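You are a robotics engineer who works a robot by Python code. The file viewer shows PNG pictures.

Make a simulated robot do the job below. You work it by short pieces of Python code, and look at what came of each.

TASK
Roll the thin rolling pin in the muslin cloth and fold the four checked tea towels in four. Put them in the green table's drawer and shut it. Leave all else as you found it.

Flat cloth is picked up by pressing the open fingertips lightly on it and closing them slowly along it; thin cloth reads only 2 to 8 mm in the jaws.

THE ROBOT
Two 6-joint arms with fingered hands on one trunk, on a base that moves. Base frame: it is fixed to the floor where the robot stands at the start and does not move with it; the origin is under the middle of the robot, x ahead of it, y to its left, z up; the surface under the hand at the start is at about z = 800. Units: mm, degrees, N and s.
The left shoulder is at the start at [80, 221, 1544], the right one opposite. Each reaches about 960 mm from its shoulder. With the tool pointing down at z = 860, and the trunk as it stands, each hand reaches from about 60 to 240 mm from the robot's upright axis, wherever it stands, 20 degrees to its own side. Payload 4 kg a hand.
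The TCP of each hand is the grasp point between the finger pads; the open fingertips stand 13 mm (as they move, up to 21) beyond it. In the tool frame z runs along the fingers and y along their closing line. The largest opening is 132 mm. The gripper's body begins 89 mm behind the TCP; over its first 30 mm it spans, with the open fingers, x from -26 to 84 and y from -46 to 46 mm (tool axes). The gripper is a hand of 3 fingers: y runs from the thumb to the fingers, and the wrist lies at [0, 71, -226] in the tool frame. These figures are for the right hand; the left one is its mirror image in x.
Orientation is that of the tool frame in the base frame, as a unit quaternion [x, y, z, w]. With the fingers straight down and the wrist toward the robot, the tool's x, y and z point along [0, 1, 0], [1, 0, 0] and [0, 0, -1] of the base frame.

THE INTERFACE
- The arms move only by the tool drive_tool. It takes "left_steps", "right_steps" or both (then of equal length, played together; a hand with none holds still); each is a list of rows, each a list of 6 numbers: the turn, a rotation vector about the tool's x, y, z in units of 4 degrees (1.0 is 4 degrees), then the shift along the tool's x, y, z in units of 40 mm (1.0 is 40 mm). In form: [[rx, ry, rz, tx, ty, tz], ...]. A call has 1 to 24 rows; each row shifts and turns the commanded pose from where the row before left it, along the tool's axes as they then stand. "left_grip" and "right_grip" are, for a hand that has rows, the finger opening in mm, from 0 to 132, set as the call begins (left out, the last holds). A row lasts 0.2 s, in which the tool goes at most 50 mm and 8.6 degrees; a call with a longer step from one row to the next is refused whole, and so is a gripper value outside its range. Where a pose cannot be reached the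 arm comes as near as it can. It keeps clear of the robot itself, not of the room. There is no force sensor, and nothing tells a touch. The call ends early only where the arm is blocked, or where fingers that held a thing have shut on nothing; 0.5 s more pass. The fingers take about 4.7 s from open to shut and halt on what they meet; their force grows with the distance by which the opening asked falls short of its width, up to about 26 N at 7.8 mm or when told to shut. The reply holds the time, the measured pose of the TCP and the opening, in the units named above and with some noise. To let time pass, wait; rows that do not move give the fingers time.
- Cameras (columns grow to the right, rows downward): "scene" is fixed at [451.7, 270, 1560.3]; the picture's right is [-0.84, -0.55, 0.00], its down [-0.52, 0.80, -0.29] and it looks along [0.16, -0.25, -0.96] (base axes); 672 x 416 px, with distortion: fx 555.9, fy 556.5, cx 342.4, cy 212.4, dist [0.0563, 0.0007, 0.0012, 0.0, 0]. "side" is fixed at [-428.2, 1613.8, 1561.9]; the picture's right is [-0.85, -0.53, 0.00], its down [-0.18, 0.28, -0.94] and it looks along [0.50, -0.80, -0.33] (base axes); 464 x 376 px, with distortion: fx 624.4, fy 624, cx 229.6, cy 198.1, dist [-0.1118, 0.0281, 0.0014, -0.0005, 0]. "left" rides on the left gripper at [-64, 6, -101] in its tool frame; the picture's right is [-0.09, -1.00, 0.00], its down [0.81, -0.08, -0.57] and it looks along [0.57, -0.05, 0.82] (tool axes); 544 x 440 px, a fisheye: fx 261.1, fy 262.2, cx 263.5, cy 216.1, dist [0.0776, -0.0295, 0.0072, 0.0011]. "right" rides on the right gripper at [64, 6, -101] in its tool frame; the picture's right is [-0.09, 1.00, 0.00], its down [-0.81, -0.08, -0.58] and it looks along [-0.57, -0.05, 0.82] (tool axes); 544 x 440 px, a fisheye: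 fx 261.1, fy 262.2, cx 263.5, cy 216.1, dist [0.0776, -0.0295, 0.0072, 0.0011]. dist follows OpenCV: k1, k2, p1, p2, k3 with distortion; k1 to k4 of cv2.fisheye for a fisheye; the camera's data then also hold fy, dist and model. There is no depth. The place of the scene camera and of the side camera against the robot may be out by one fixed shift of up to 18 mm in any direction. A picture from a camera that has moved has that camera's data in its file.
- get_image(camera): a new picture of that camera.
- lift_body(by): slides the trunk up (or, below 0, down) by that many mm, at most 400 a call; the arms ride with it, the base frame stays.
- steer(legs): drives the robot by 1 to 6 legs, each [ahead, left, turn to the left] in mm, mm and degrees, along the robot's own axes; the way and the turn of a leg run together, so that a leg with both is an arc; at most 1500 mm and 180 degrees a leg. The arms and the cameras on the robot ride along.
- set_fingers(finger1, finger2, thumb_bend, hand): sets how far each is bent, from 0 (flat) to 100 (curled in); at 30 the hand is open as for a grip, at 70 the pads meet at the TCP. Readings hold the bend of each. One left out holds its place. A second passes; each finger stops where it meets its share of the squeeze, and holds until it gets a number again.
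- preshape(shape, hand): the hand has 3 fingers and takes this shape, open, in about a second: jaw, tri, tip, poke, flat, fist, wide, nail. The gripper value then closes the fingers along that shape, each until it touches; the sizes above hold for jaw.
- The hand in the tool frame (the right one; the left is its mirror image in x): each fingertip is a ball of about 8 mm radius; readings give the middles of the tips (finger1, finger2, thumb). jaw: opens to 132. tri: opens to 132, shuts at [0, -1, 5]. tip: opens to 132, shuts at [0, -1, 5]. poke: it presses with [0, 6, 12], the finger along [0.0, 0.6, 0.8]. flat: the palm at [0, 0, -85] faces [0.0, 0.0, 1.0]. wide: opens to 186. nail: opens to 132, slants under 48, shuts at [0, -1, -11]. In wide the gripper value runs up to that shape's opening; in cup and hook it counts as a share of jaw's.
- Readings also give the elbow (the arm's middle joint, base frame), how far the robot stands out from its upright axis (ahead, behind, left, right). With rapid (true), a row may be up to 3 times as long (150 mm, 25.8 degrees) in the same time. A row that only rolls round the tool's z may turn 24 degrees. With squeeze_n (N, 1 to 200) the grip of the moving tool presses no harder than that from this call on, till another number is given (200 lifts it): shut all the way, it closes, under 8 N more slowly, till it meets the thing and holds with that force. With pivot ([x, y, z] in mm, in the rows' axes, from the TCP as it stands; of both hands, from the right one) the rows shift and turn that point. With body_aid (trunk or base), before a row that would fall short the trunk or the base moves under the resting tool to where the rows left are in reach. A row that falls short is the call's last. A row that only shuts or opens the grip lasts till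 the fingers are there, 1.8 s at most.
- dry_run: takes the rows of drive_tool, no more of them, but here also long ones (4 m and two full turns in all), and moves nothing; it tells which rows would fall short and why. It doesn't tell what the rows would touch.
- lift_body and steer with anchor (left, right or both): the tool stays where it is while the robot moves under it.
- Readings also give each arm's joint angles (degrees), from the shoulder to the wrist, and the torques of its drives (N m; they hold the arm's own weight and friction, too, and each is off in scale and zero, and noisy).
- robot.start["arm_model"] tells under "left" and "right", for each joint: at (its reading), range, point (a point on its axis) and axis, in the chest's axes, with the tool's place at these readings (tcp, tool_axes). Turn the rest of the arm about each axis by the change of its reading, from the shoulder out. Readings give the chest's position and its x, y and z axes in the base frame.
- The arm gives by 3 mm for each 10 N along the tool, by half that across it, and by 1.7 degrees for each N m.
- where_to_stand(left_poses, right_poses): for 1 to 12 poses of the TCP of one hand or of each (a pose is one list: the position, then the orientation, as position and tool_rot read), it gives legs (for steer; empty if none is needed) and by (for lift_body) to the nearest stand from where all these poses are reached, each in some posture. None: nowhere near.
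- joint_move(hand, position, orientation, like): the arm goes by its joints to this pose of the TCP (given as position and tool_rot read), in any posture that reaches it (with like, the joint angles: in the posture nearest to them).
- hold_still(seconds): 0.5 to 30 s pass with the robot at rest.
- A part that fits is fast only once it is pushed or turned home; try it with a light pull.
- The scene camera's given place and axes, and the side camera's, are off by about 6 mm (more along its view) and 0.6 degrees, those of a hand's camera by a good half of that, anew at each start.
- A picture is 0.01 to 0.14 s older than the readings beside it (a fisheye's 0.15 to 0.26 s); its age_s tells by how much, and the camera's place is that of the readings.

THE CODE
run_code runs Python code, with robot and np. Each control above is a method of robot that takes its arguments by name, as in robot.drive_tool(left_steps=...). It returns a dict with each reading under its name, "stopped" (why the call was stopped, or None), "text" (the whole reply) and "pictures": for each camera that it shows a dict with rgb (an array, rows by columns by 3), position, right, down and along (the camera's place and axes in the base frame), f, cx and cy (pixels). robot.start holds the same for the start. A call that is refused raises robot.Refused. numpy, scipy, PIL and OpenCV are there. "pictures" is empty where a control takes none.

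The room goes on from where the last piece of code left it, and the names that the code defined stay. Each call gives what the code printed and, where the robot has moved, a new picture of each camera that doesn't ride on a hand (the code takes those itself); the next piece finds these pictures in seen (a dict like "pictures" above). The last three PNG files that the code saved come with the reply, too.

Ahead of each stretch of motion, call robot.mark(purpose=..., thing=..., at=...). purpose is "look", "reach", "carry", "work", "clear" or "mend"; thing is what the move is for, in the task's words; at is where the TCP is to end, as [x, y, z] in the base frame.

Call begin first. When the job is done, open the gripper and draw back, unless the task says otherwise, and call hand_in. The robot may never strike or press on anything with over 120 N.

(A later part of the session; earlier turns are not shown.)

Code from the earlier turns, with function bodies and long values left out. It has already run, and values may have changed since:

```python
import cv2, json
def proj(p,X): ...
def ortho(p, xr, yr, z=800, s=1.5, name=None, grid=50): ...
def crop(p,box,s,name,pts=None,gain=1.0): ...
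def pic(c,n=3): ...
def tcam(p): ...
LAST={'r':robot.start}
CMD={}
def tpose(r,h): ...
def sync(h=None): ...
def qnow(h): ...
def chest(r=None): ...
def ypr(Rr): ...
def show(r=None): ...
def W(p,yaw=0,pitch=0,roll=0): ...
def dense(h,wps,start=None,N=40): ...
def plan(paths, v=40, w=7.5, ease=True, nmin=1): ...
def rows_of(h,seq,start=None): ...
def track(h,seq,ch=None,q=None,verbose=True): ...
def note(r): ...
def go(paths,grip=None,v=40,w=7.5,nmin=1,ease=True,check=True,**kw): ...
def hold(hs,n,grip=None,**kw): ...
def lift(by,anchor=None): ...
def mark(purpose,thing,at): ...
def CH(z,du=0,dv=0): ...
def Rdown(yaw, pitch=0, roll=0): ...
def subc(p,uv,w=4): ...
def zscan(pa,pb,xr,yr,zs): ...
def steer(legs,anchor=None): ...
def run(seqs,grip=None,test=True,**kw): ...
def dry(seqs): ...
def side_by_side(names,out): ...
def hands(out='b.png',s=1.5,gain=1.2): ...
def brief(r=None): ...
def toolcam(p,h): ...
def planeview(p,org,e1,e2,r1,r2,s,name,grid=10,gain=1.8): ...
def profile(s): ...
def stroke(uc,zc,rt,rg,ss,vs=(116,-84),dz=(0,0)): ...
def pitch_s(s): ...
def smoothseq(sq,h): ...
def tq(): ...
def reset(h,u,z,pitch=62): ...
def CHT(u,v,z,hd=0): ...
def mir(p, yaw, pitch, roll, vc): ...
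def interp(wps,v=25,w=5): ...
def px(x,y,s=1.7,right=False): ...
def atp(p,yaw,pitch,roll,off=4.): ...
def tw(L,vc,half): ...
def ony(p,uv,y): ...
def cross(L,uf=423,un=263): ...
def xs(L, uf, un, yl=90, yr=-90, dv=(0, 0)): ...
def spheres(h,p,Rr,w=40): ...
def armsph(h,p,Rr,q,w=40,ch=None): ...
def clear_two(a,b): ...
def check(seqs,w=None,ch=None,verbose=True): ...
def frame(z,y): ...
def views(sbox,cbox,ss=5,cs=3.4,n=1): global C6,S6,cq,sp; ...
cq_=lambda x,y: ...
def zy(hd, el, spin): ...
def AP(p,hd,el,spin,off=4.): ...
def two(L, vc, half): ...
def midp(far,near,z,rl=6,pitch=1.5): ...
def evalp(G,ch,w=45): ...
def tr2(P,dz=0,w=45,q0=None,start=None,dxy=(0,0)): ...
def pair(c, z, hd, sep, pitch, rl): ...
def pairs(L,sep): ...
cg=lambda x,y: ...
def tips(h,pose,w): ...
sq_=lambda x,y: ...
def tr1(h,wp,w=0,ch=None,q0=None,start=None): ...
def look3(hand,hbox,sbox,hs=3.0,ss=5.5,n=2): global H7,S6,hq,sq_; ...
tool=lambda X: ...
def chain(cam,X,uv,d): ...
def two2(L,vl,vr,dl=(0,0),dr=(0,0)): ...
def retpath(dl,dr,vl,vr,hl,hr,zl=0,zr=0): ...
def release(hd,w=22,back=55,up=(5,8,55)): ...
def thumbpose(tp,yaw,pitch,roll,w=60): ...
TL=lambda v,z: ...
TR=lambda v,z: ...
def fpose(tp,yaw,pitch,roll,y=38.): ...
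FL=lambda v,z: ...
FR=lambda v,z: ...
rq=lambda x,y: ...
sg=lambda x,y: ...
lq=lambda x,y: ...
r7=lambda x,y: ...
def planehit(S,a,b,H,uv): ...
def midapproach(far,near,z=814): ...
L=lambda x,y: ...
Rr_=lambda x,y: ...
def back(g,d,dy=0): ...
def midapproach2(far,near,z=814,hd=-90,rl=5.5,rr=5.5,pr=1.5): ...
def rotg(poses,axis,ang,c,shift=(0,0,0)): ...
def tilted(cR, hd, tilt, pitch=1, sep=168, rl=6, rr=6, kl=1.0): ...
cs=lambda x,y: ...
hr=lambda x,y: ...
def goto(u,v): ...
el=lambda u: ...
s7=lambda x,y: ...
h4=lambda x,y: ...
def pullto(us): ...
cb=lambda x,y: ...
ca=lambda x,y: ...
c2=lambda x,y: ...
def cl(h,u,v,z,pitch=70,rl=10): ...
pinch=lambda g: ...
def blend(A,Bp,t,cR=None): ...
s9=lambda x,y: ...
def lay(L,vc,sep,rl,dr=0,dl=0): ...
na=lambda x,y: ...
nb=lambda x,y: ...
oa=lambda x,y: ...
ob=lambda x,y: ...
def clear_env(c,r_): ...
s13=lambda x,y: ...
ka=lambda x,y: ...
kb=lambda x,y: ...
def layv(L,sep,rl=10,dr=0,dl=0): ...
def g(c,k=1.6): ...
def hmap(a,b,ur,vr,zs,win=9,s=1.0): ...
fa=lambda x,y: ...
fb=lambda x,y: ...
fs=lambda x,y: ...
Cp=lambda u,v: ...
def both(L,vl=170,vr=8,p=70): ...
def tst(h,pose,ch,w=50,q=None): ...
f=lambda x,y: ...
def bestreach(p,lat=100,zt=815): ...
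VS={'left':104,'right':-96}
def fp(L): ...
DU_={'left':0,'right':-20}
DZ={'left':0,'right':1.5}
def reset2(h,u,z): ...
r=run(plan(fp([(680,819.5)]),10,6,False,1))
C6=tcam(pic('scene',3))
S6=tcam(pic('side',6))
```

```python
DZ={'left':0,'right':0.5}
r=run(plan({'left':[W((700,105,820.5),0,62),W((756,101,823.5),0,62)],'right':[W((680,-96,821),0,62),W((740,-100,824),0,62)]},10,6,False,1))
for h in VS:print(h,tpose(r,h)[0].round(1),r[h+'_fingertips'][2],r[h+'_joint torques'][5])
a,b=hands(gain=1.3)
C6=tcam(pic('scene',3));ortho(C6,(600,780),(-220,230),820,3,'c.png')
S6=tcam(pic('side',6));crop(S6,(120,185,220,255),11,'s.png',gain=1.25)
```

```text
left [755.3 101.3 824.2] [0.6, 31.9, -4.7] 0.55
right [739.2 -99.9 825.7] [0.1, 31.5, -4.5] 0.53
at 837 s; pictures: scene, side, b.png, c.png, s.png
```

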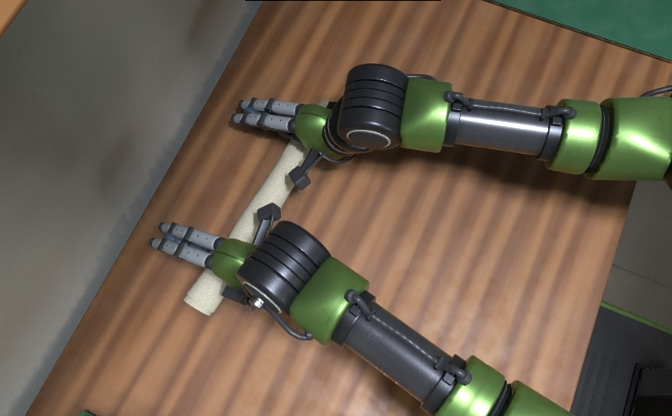

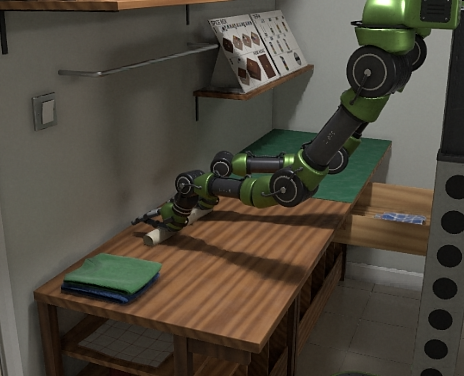

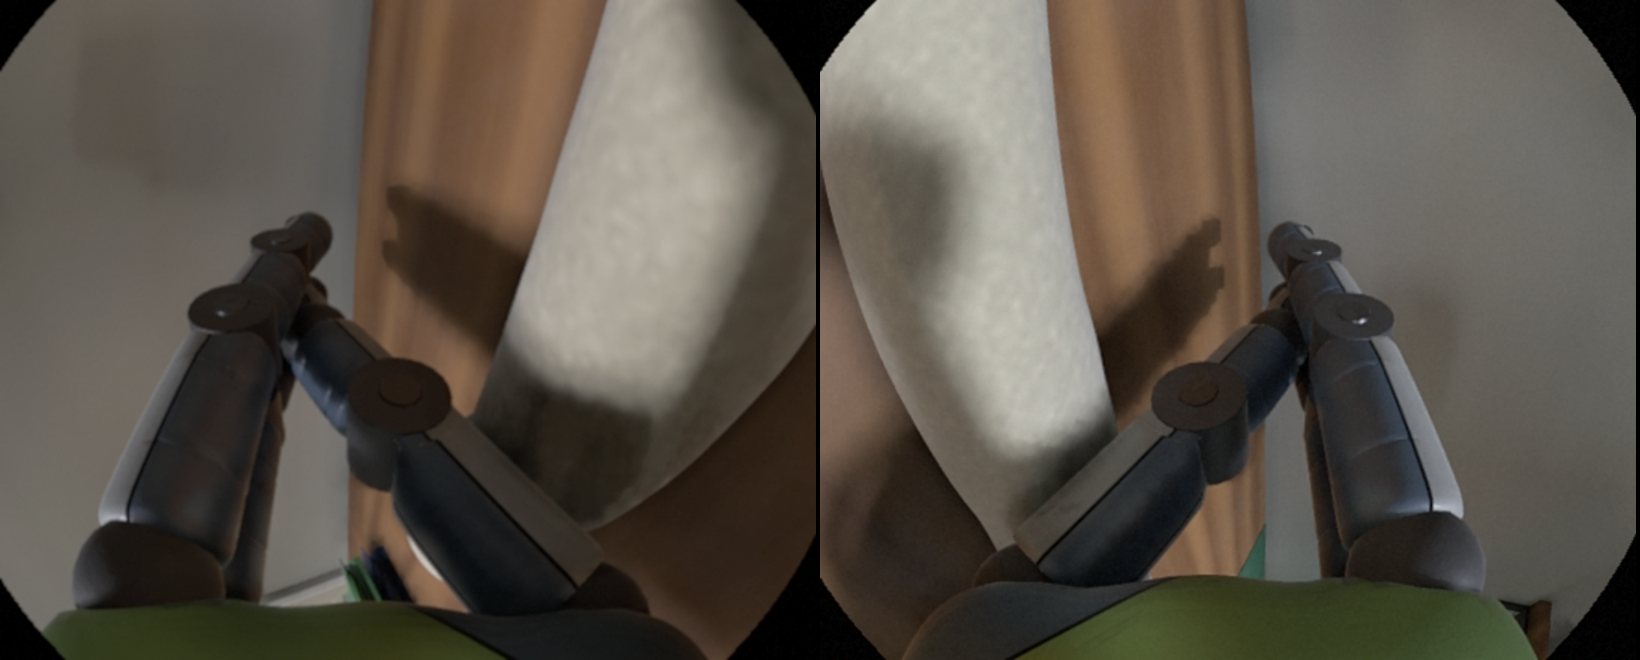

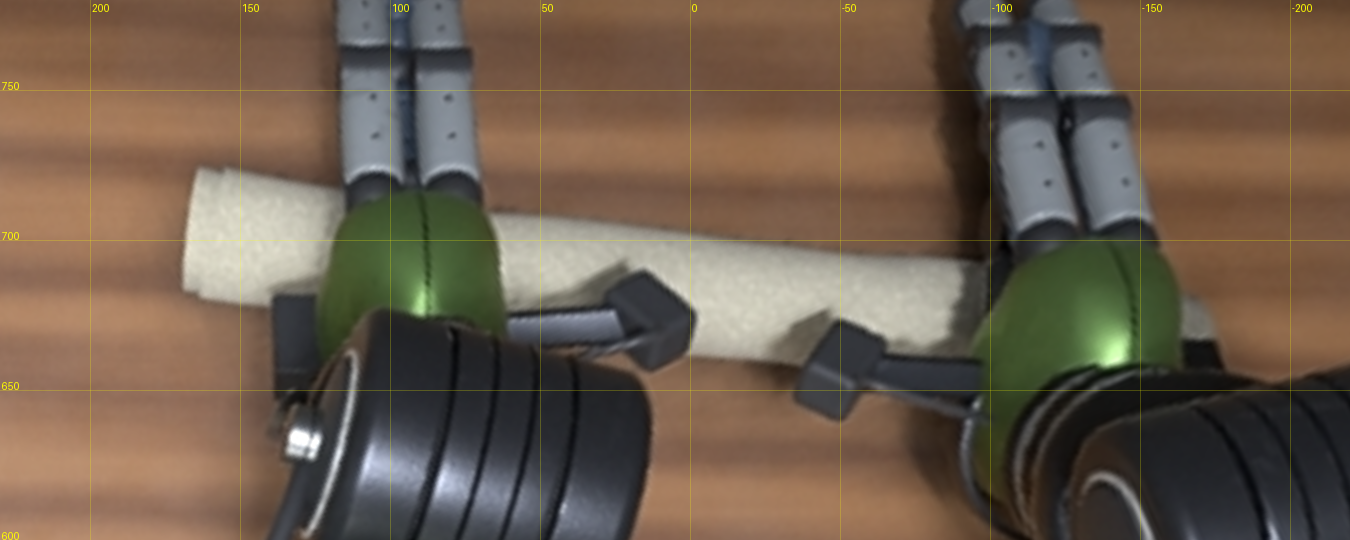

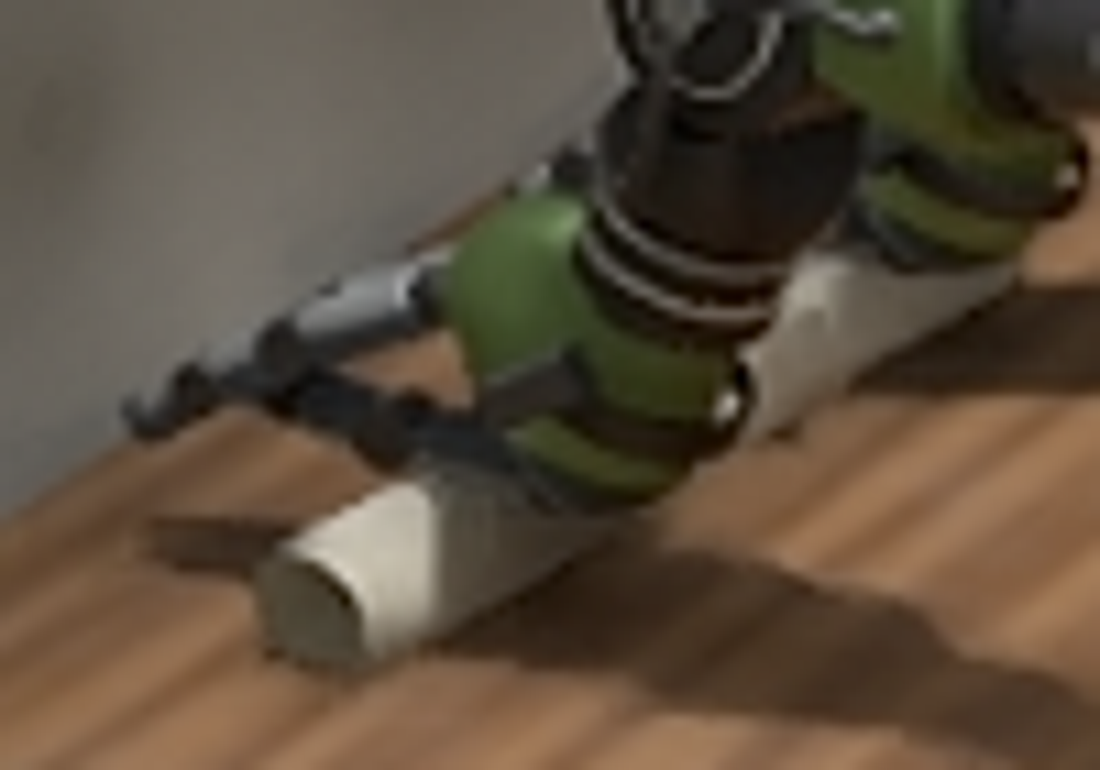

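```python
YW=-6.3
def gp(h,du,z,p,c=None):
    c=np.array(GC[h] if c is None else c,float);n=np.array([np.cos(np.radians(YW)),np.sin(np.radians(YW))])
    return atp((*(c+du*n),z),YW,p,0)
GC={'left':(692,98),'right':(670,-102)}
for cu,cz in ((-3,1370.7),(5,1370.7),(-3,1400),(-3,1340)):
    ch=CHT(cu,0,cz);print(cu,cz)
    for h in GC:
        print('  ',h,[(p,)+tst(h,gp(h,0,816,p),ch,40,np.array([-10,45,35,0,-95,10.]))[:2] for p in (9,11,13,15,17)],[(p,)+tst(h,gp(h,-10,850,p),ch,40,np.array([-10,45,35,0,-95,10.]))[:2] for p in (17,21,25,29)])
```

```text
-3 1370.7
   left [(9, 16.1, 0), (11, 50.7, 13), (13, 0.2, 14), (15, 0.3, 10), (17, 0.1, 9)] [(17, 0.4, 0), (21, 0.0, 1), (25, 0.0, 3), (29, 0.1, 5)]
   right [(9, 0.0, 7), (11, 0.3, 5), (13, 0.2, 5), (15, 0.0, 5), (17, 0.0, 5)] [(17, 14.9, 0), (21, 5.8, 0), (25, 0.1, 1), (29, 0.1, 4)]
5 1370.7
   left [(9, 7.2, 0), (11, 0.3, 12), (13, 0.0, 9), (15, 0.2, 7), (17, 0.2, 7)] [(17, 8.3, 0), (21, 0.8, 0), (25, 0.1, 2), (29, 0.2, 4)]
   right [(9, 0.0, 4), (11, 0.0, 3), (13, 0.0, 3), (15, 0.0, 3), (17, 0.0, 3)] [(17, 21.2, 0), (21, 11.1, 0), (25, 0.3, 0), (29, 0.2, 3)]
-3 1400
   left [(9, 28.7, 0), (11, 21.2, 0), (13, 13.8, 0), (15, 4.0, 1), (17, 0.0, 19)] [(17, 0.0, 6), (21, 0.0, 6), (25, 0.0, 8), (29, 0.0, 10)]
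   right [(9, 26.6, 14), (11, 0.2, 16), (13, 0.2, 12), (15, 0.1, 11), (17, 0.1, 11)] [(17, 0.0, 2), (21, 0.0, 4), (25, 0.0, 6), (29, 0.1, 8)]
-3 1340
   left [(9, 1.2, 8), (11, 0.0, 5), (13, 0.0, 3), (15, 0.0, 3), (17, 0.0, 3)] [(17, 29.8, 0), (21, 21.9, 0), (25, 11.1, 0), (29, 0.2, 0)]
   right [(9, 5.9, 0), (11, 7.8, 0), (13, 7.8, 0), (15, 6.3, 0), (17, 3.7, 0)] [(17, 43.1, 0), (21, 32.7, 0), (25, 20.4, 0), (29, 6.3, 0)]
at 837 s; pictures: none, as the robot has not moved
```

```python
mark('reach','thin rolling pin in the muslin cloth',(692,98,816))
d=np.array([21.,-6,15])
pre={h:(gp(h,-22,895,38)[0]-d,gp(h,-22,895,38)[1]) for h in GC}
P={h:[W(CMD[h][0]+[0,0,10],0,62),W(CMD[h][0]+[-4,0,30],0,61),pre[h]] for h in GC}
S=plan(P,18,6,True,1);o=check(S,{'left':0,'right':0})
r=run(S)
a,b=hands(gain=1.3)
C6=tcam(pic('scene',3));ortho(C6,(600,780),(-220,230),820,3,'c.png')
S6=tcam(pic('side',6));crop(S6,(120,185,220,255),11,'s.png',gain=1.25)
```

```text
{'left': {'err': 0.2, 'marg': 6, 'step': 8, 'env': 0, 'qend': [-12, 23, 83, 0, -109, 6]}, 'right': {'err': 0.2, 'marg': 5, 'step': 8, 'env': 1, 'qend': [-15, 21, 87, 1, -110, 22]}, 'two': 29}
at 839 s; pictures: scene, side, b.png, c.png, s.png
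```

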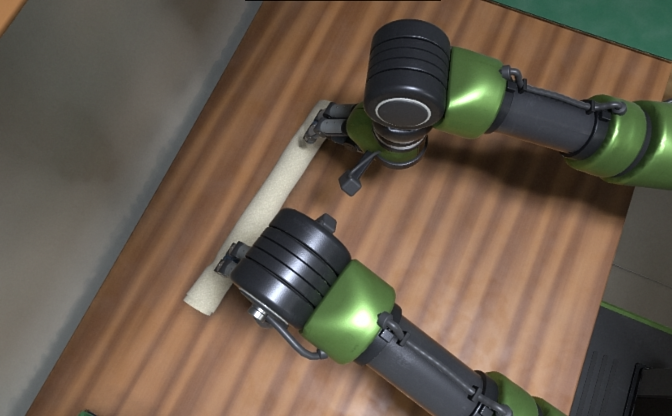

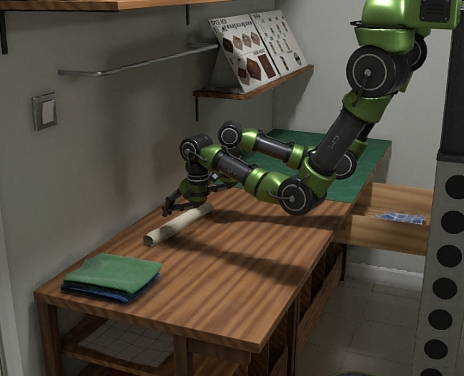

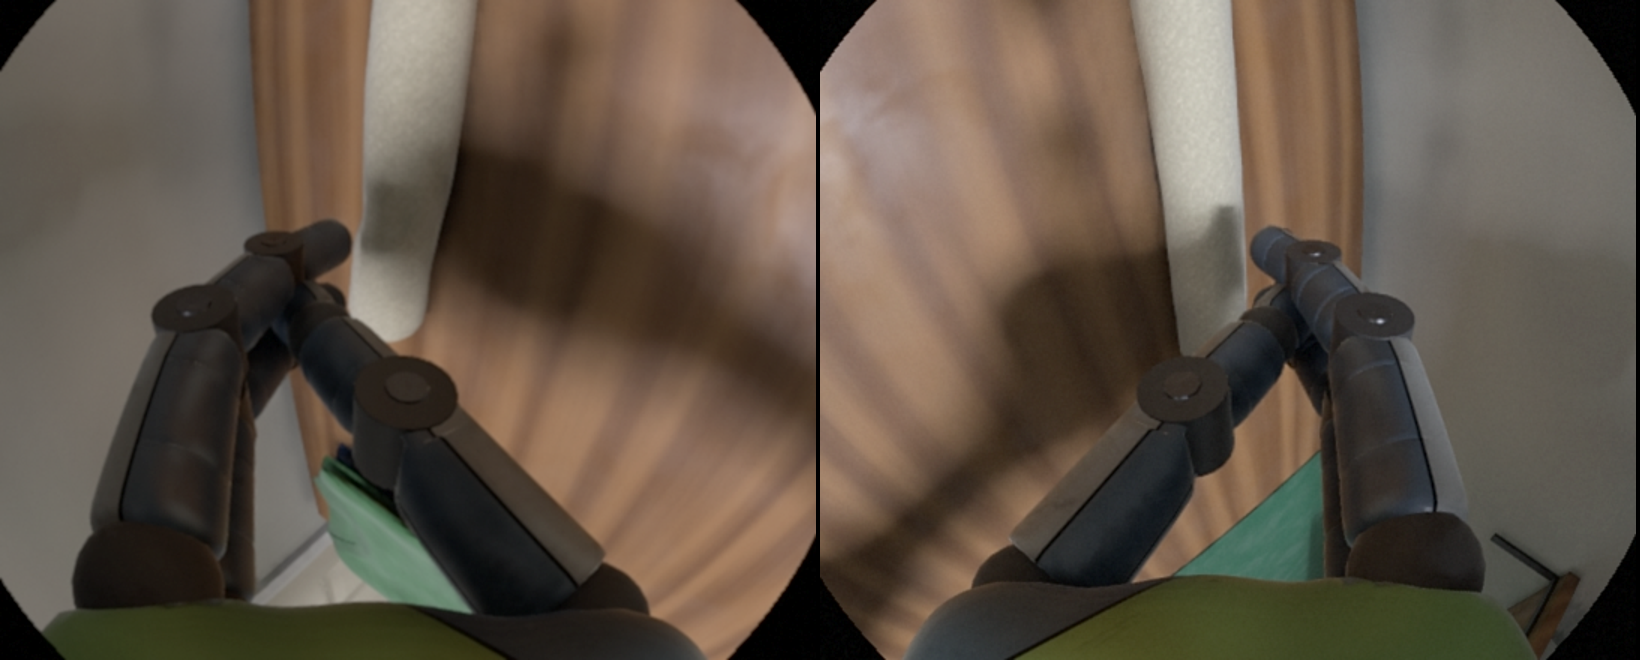

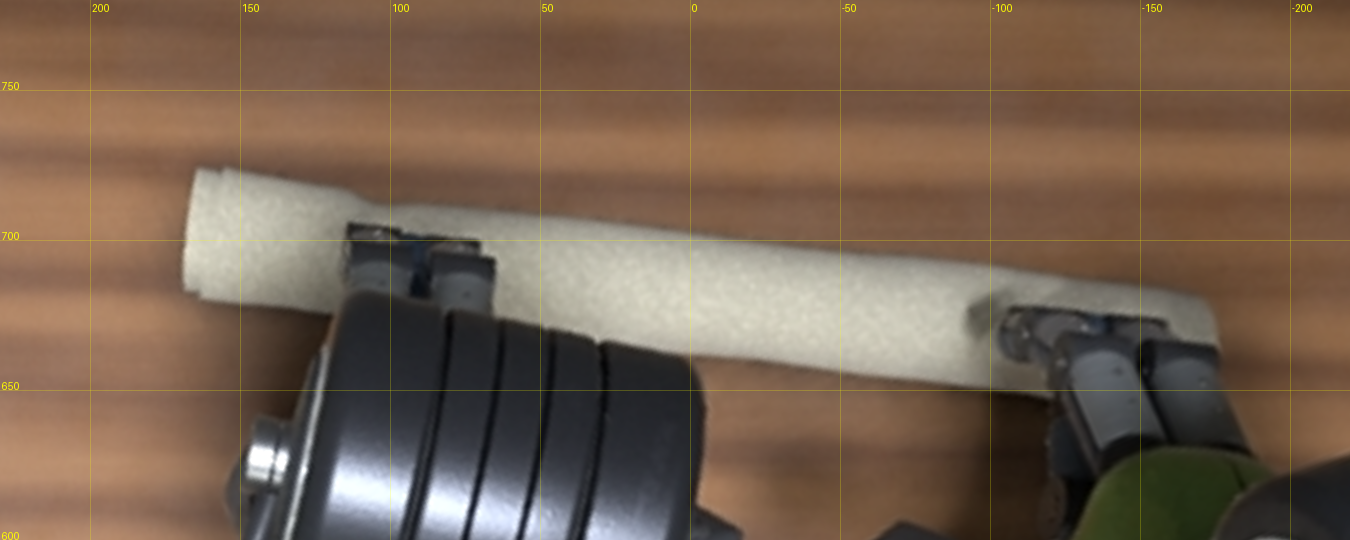

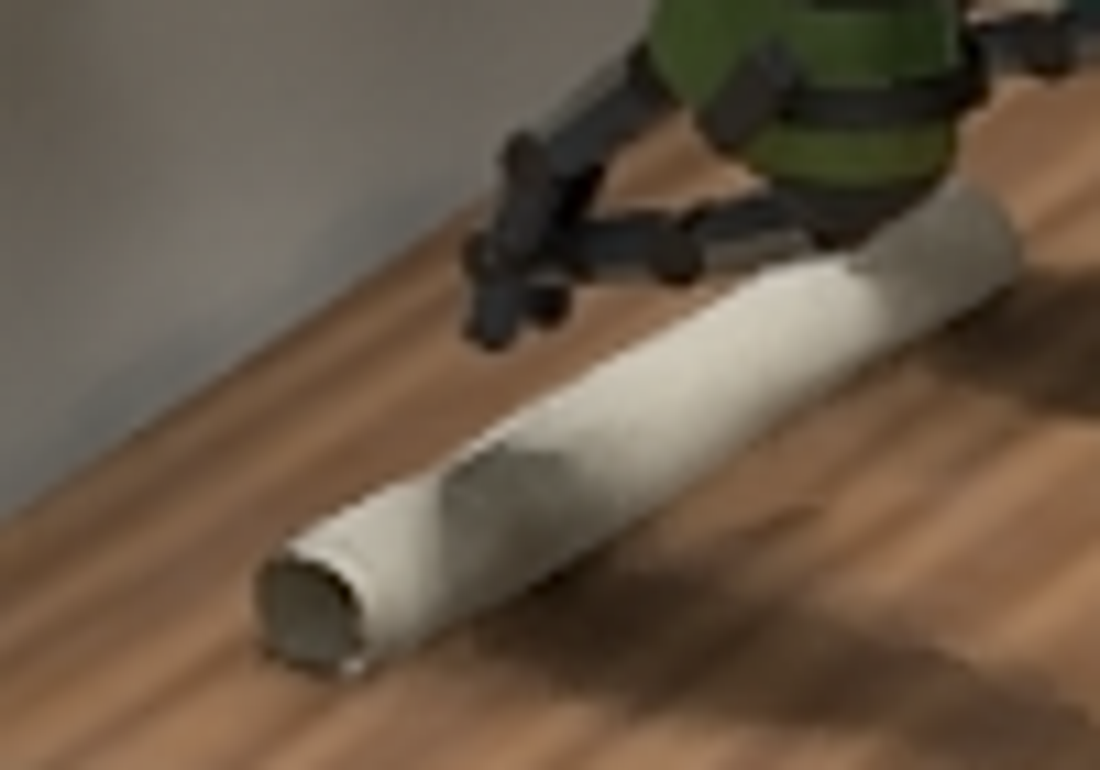

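```python
note(robot.preshape(shape='jaw',hand='left'));note(robot.preshape(shape='jaw',hand='right'))
lift(15)
r=goto(0,0)
print(chest()[0],{h:CMD[h][0].round(0) for h in CMD},r['left_width'],r['right_width'])
a=tcam(pic('left',3));b=tcam(pic('right',3))
def axis(cam,vs):
    out=[];o_=np.array(cam['position'],float);im=cv2.GaussianBlur(cam['rgb'].astype(np.float32),(0,0),.8)
    for v in vs:
        uc=np.interp(v,[-102,98],[670,692]) if -102<=v<=98 else 681+(v+2)*.11
        us=np.arange(uc-45,uc+45,.25);uv=proj(cam,np.c_[us,np.full(len(us),v),np.full(len(us),820.)]).astype(np.float32)
        c=cv2.remap(im,uv[None,:,0],uv[None,:,1],cv2.INTER_LINEAR)[0];m=c[:,2]/(c[:,0]+1)>.72
        i=len(us)//2;j=i
        while i>0 and m[i]:i-=1
        while j<len(us)-1 and m[j]:j+=1
        an=[np.arctan2(us[k]-o_[0],o_[2]-820) for k in(i,j)];mm=np.mean(an);D=(o_[2]-820)/np.cos(mm)
        out.append((v,round(o_[0]+D*np.sin(mm),1),round(D*np.sin(abs(an[1]-an[0])/2),1)))
    return out
print(axis(a,[0,30,60,90,120]));print(axis(b,[-10,-40,-70,-100,-130]))
a,b=hands(gain=1.3)
for h in GC: print(h,[(p,)+tst(h,gp(h,0,815,p),chest(),40,np.array([-10,45,35,0,-95,10.]))[:2] for p in (9,10,11,12,13,14,15,16)])
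```

```text
[  -1.4    0.  1385.1] {'left': array([667., 101., 899.]), 'right': array([645., -99., 898.])} 130.1 131.9
[(0, np.float64(681.8), np.float64(20.6)), (30, np.float64(684.9), np.float64(21.0)), (60, np.float64(687.3), np.float64(20.3)), (90, np.float64(691.1), np.float64(0.0)), (120, np.float64(694.4), np.float64(0.0))]
[(-10, np.float64(678.9), np.float64(19.6)), (-40, np.float64(675.7), np.float64(19.1)), (-70, np.float64(672.0), np.float64(19.6)), (-100, np.float64(668.3), np.float64(20.1)), (-130, np.float64(675.5), np.float64(9.7))]
left [(9, 23.1, 0), (10, 19.3, 0), (11, 15.6, 0), (12, 11.8, 0), (13, 54.7, 12), (14, 1.9, 14), (15, 0.1, 17), (16, 0.0, 15)]
right [(9, 1.4, 13), (10, 0.1, 13), (11, 0.0, 11), (12, 0.2, 10), (13, 0.1, 9), (14, 0.1, 9), (15, 0.1, 9), (16, 0.1, 8)]
at 844 s; pictures: scene, side, b.png
```

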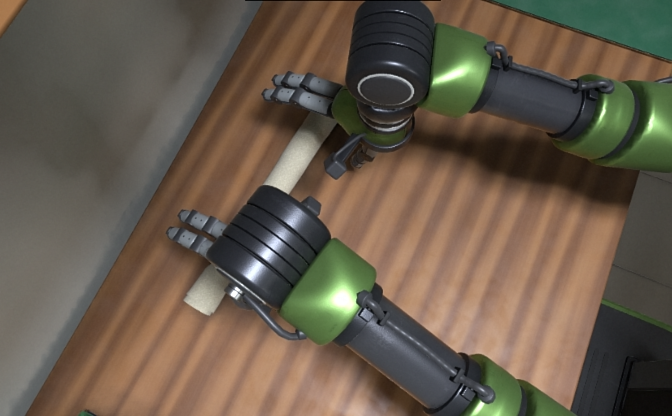

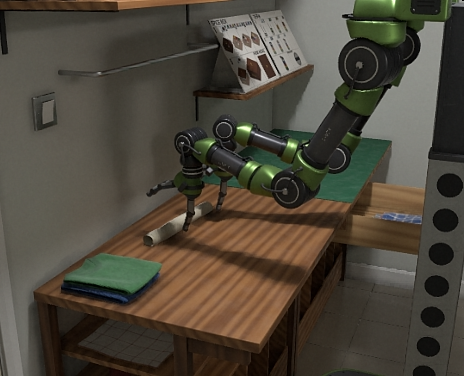

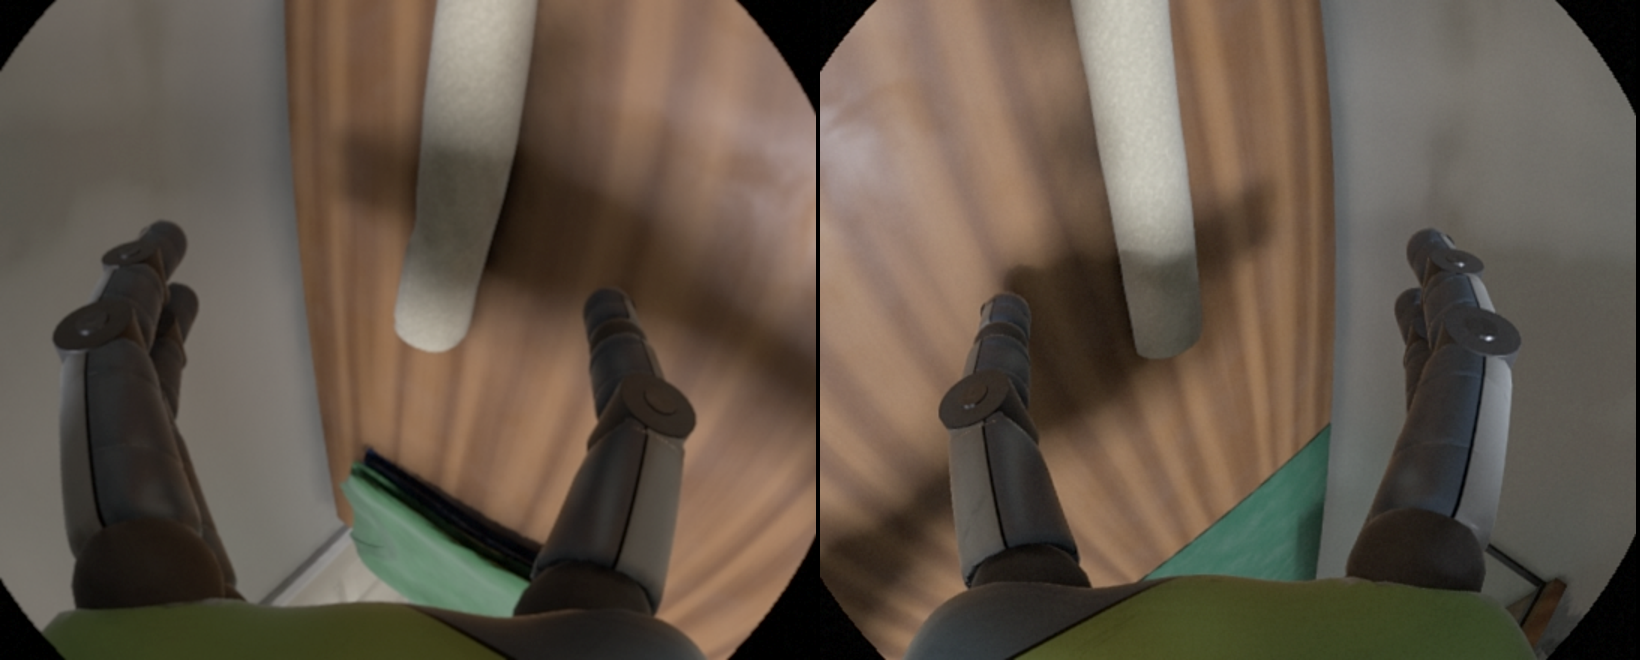

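```python
GC={'left':(691.5,98),'right':(668.5,-102)};PP={'left':15,'right':12}
P={h:[gp(h,-14,876,31),gp(h,-6,848,22 if h=='left' else 21),gp(h,-1.5,830,PP[h]+2.5),gp(h,0,809.8+34*np.sin(np.radians(PP[h])),PP[h])] for h in GC}
S=plan(P,7,2.2,True,1);o=check(S,{'left':52,'right':52});print(len(S['left']),dry(S))
Qs,E,_=track('left',S['left'],verbose=False);print(Qs[:,2].round())
Qs,E,_=track('right',S['right'],verbose=False);print(Qs[:,2].round(),Qs[:,4].round())
```

```text
{'left': {'err': 0.3, 'marg': 4, 'step': 6, 'env': 0, 'qend': [-11, 51, 24, 2, -100, 5]}, 'right': {'err': 0.2, 'marg': 2, 'step': 6, 'env': 0, 'qend': [-11, 46, 33, 8, -106, 17]}, 'two': 29}
14 []
[82. 78. 75. 72. 68. 64. 60. 56. 51. 46. 41. 34. 28. 24.]
[86. 83. 80. 77. 73. 70. 66. 62. 57. 52. 46. 40. 36. 33.] [-111. -111. -112. -112. -113. -113. -113. -113. -113. -112. -111. -109. -107. -106.]
at 844 s; pictures: scene, side
```

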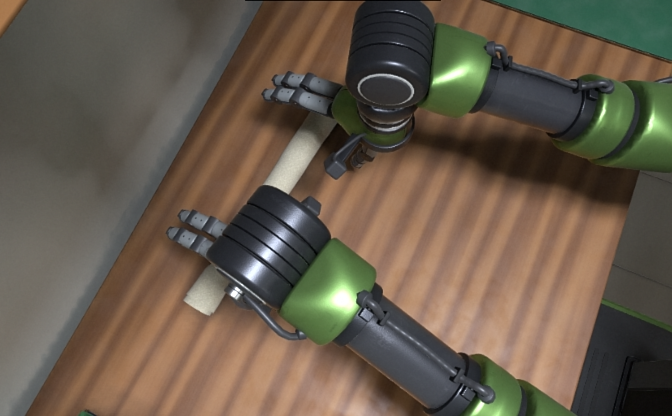

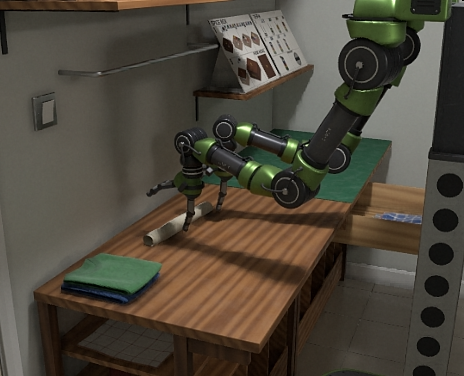

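```python
r=run(S,{'left':52,'right':52})
for h in GC:
    p,Rr=tpose(r,h);print(h,r[h+'_width'],(np.array(r[h+'_fingertips'])@Rr.T+p).round(1).tolist(),np.round(r[h+'_joint torques'],1))
a,b=hands(gain=1.5)
S6=tcam(pic('side',6));crop(S6,(130,185,230,255),11,'s.png',gain=1.25)
```

```text
left 51.2 [[724.4, 81.4, 827.4], [726.0, 106.3, 826.5], [659.7, 100.8, 810.2]] [-0.4 20.5 -0.4  3.6 -0.1 -0.2  0. ]
right 50.5 [[703.6, -93.3, 823.1], [701.1, -118.7, 823.1], [636.2, -98.1, 810.7]] [ 2.1 20.7 -0.5  4.7 -0.4  0.   0.2]
at 847 s; pictures: scene, side, b.png, s.png
```

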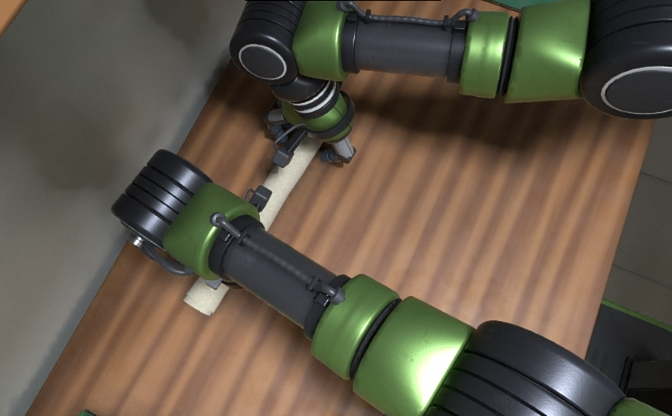

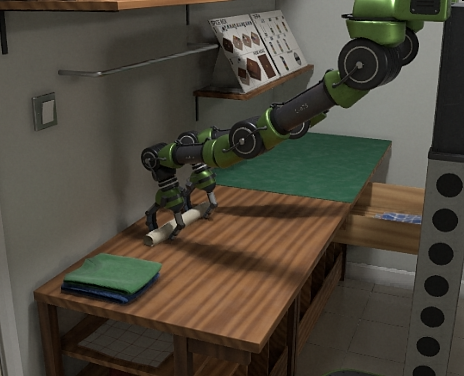

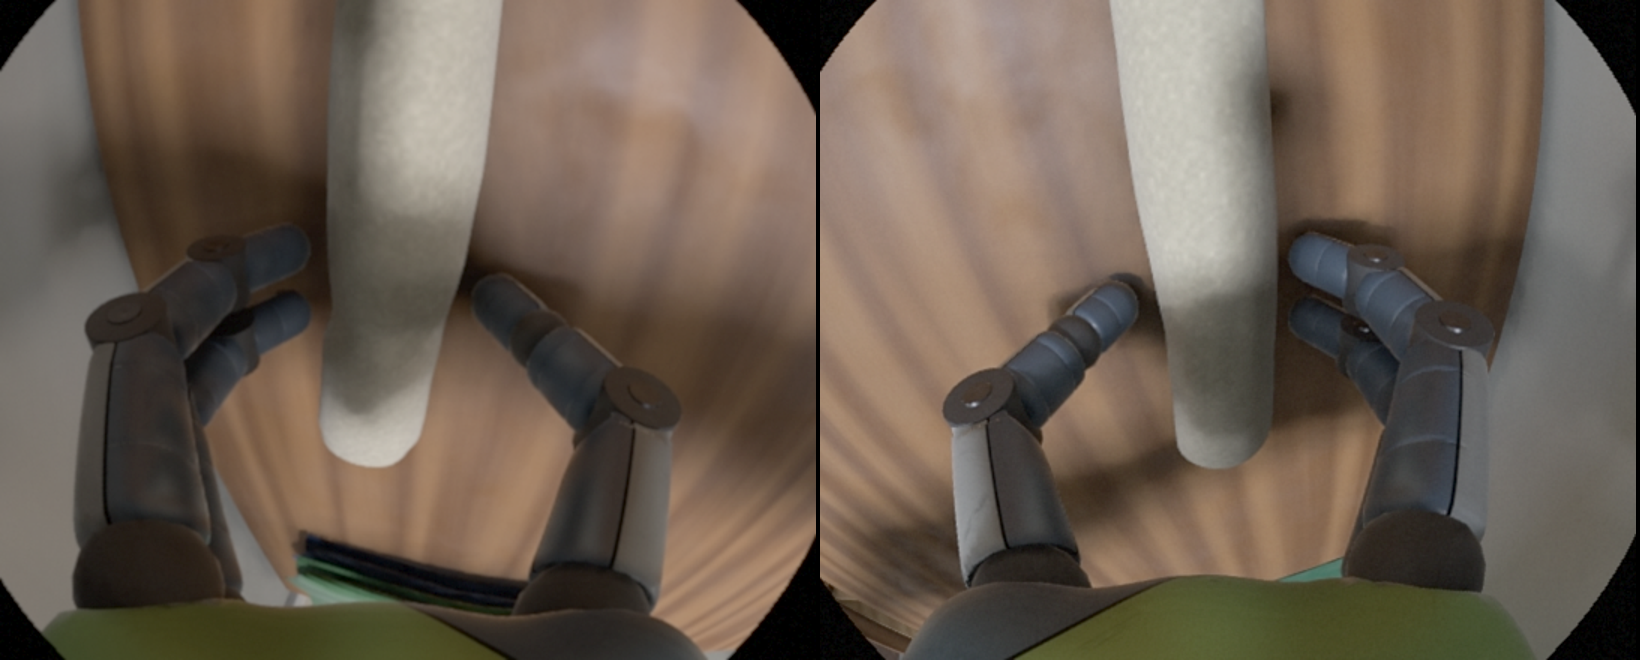

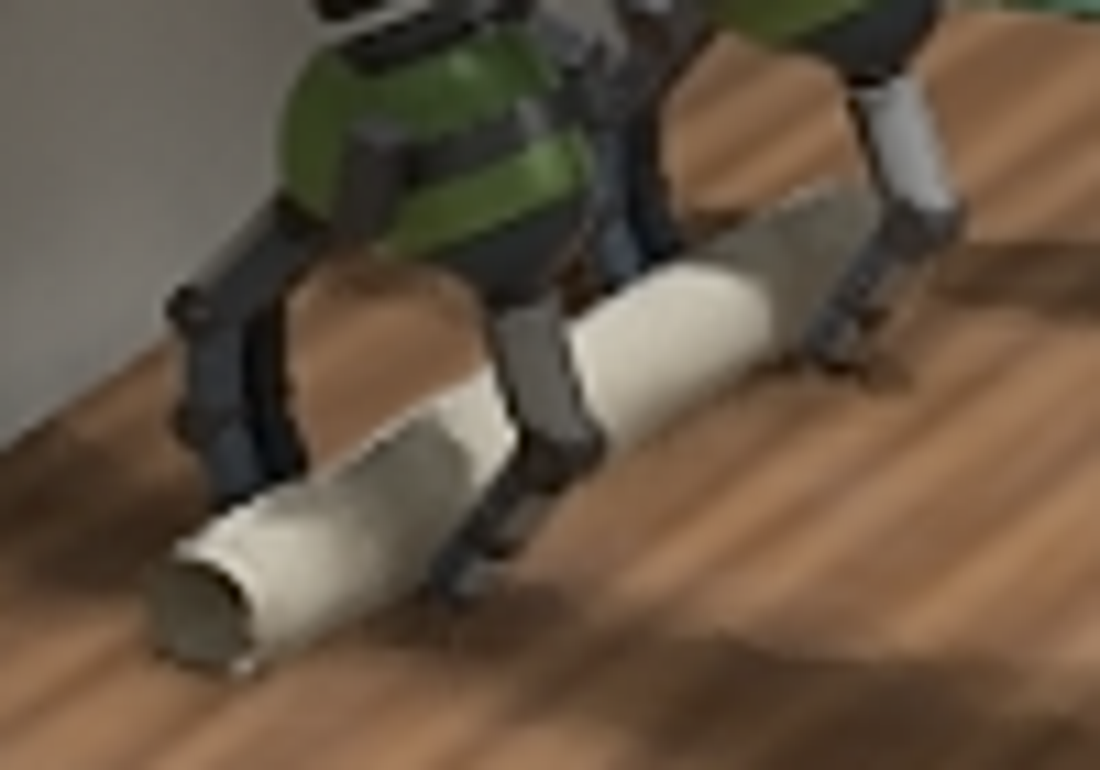

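```python
z0={h:809.8+34*np.sin(np.radians(PP[h])) for h in GC}
S={h:[gp(h,0,z0[h]-dz*(1 if h=='left' else .95),PP[h]) for dz in (3.2,4.6,5.3,5.3,5.3,5.3,5.3)] for h in GC}
r=run(S,{'left':18,'right':18},squeeze_n=20)
for h in GC:
    p,Rr=tpose(r,h);print(h,r[h+'_width'],r[h+'_fingertips'],(np.array(r[h+'_fingertips'])@Rr.T+p).round(1).tolist(),np.round(r[h+'_joint torques'],1))
a,b=hands(gain=1.5)
S6=tcam(pic('side',6));crop(S6,(130,185,230,255),11,'s.png',gain=1.25)
```

```text
left 30.8 [[-12.0, 24.2, 5.1], [11.9, 23.1, 4.8], [-0.3, -21.6, 2.5]] [[714.9, 83.2, 820.0], [716.4, 107.1, 820.0], [671.5, 99.8, 810.7]] [-1.7 19.3  0.4  2.7  0.1 -0.   0. ]
right 30.8 [[12.4, 23.9, 4.7], [-12.0, 23.2, 5.2], [-0.6, -22.0, 3.4]] [[693.2, -92.3, 818.0], [689.9, -116.5, 817.4], [646.8, -100.2, 810.0]] [ 1.7 20.  -0.8  4.5 -0.6  0.9  0.1]
at 849 s; pictures: scene, side, b.png, s.png
```

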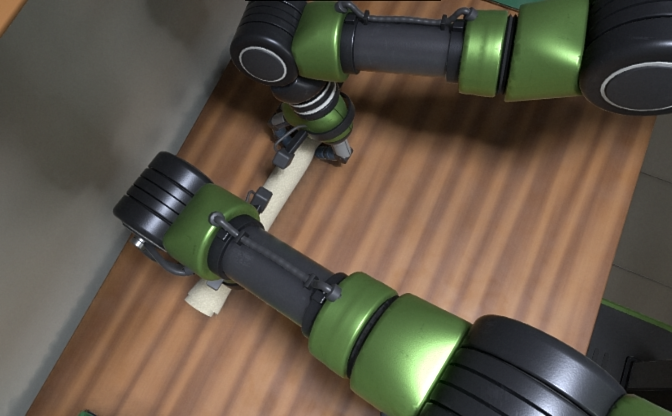

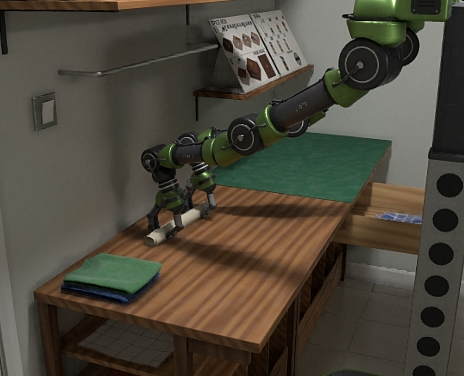

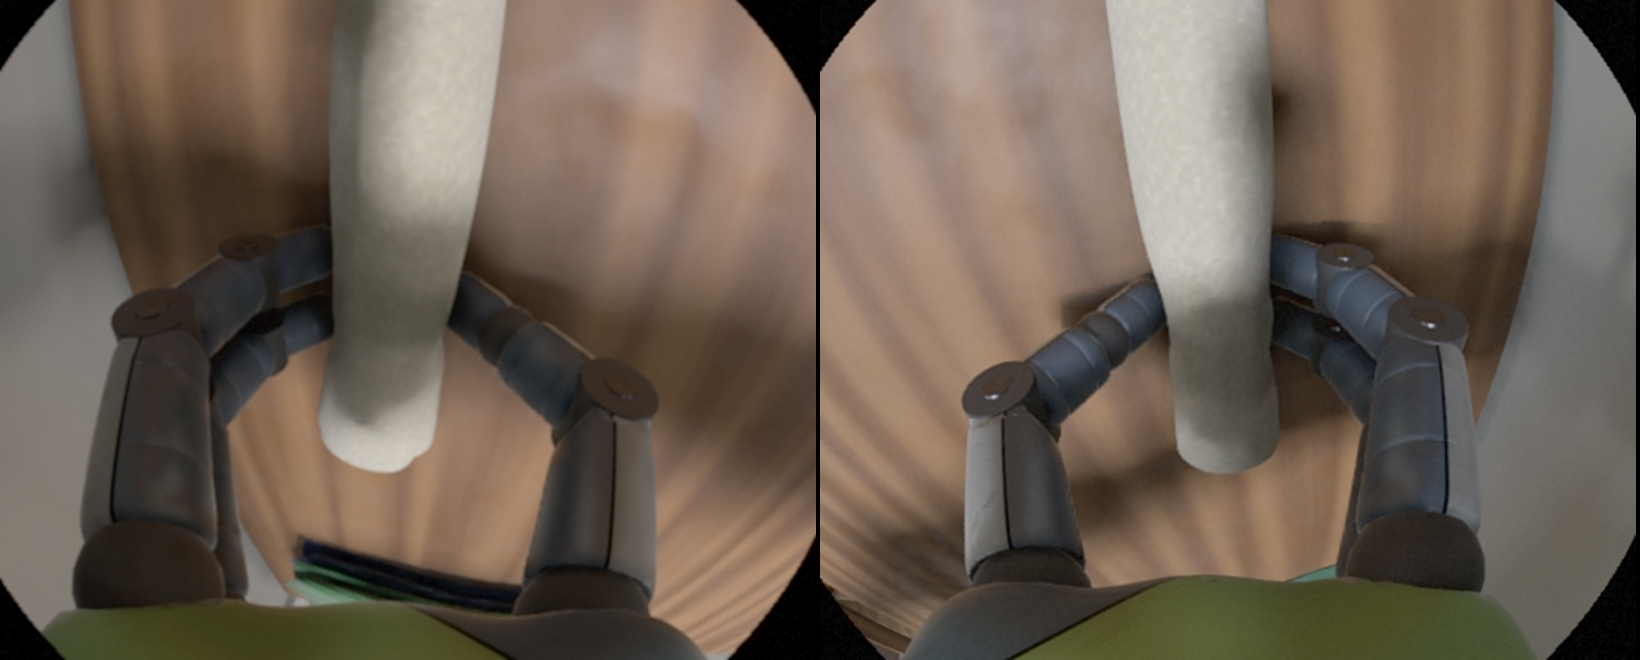

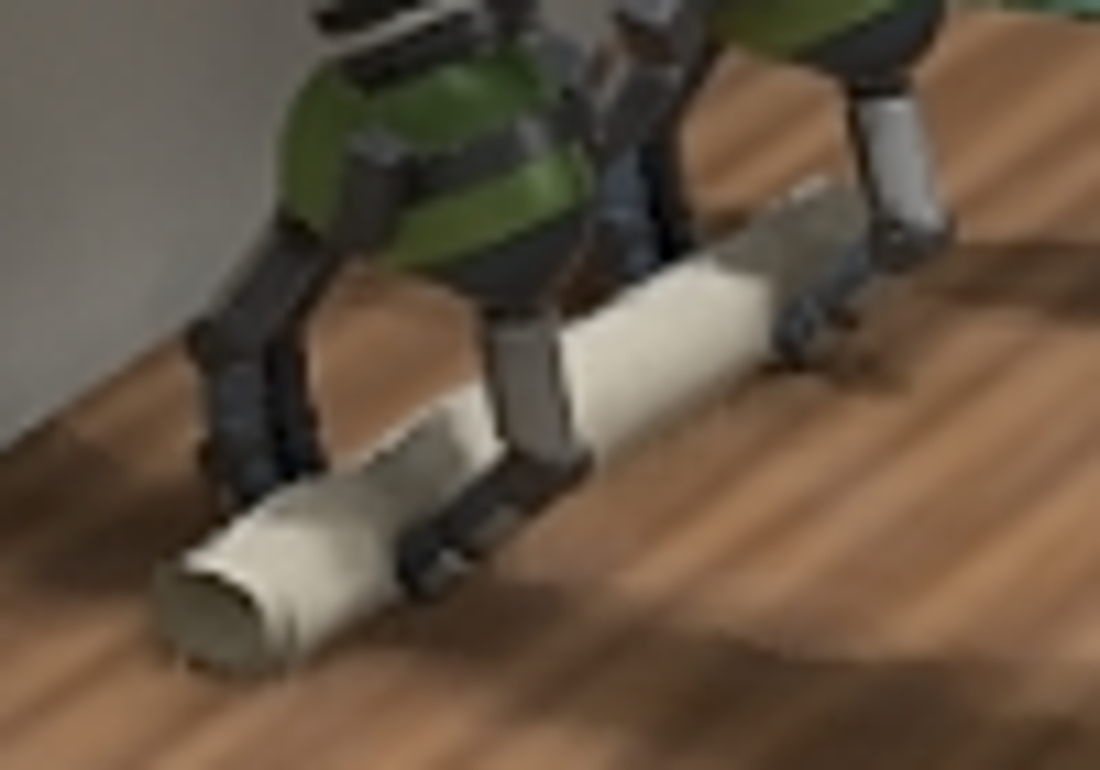

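```python
mark('carry','thin rolling pin in the muslin cloth',(690,98,880))
a0,b0=a,b
lift(12)
r=LAST['r']
for h in GC:
    p,Rr=tpose(r,h);print(h,r[h+'_width'],r[h+'_fingertips'],(np.array(r[h+'_fingertips'])@Rr.T+p).round(1).tolist())
a,b=hands(gain=1.5)
S6=tcam(pic('side',6));crop(S6,(130,185,230,255),11,'s.png',gain=1.25)
```

```text
left 30.8 [[-12.0, 24.2, 5.1], [11.9, 23.1, 4.8], [-0.3, -21.6, 2.5]] [[715.4, 82.9, 829.1], [716.9, 106.8, 829.1], [672.1, 99.5, 819.8]]
right 30.8 [[12.4, 23.9, 4.7], [-12.0, 23.2, 5.2], [-0.6, -22.0, 3.4]] [[694.1, -92.6, 826.6], [690.9, -116.8, 826.0], [647.8, -100.6, 818.4]]
at 850 s; pictures: scene, side, b.png, s.png
```

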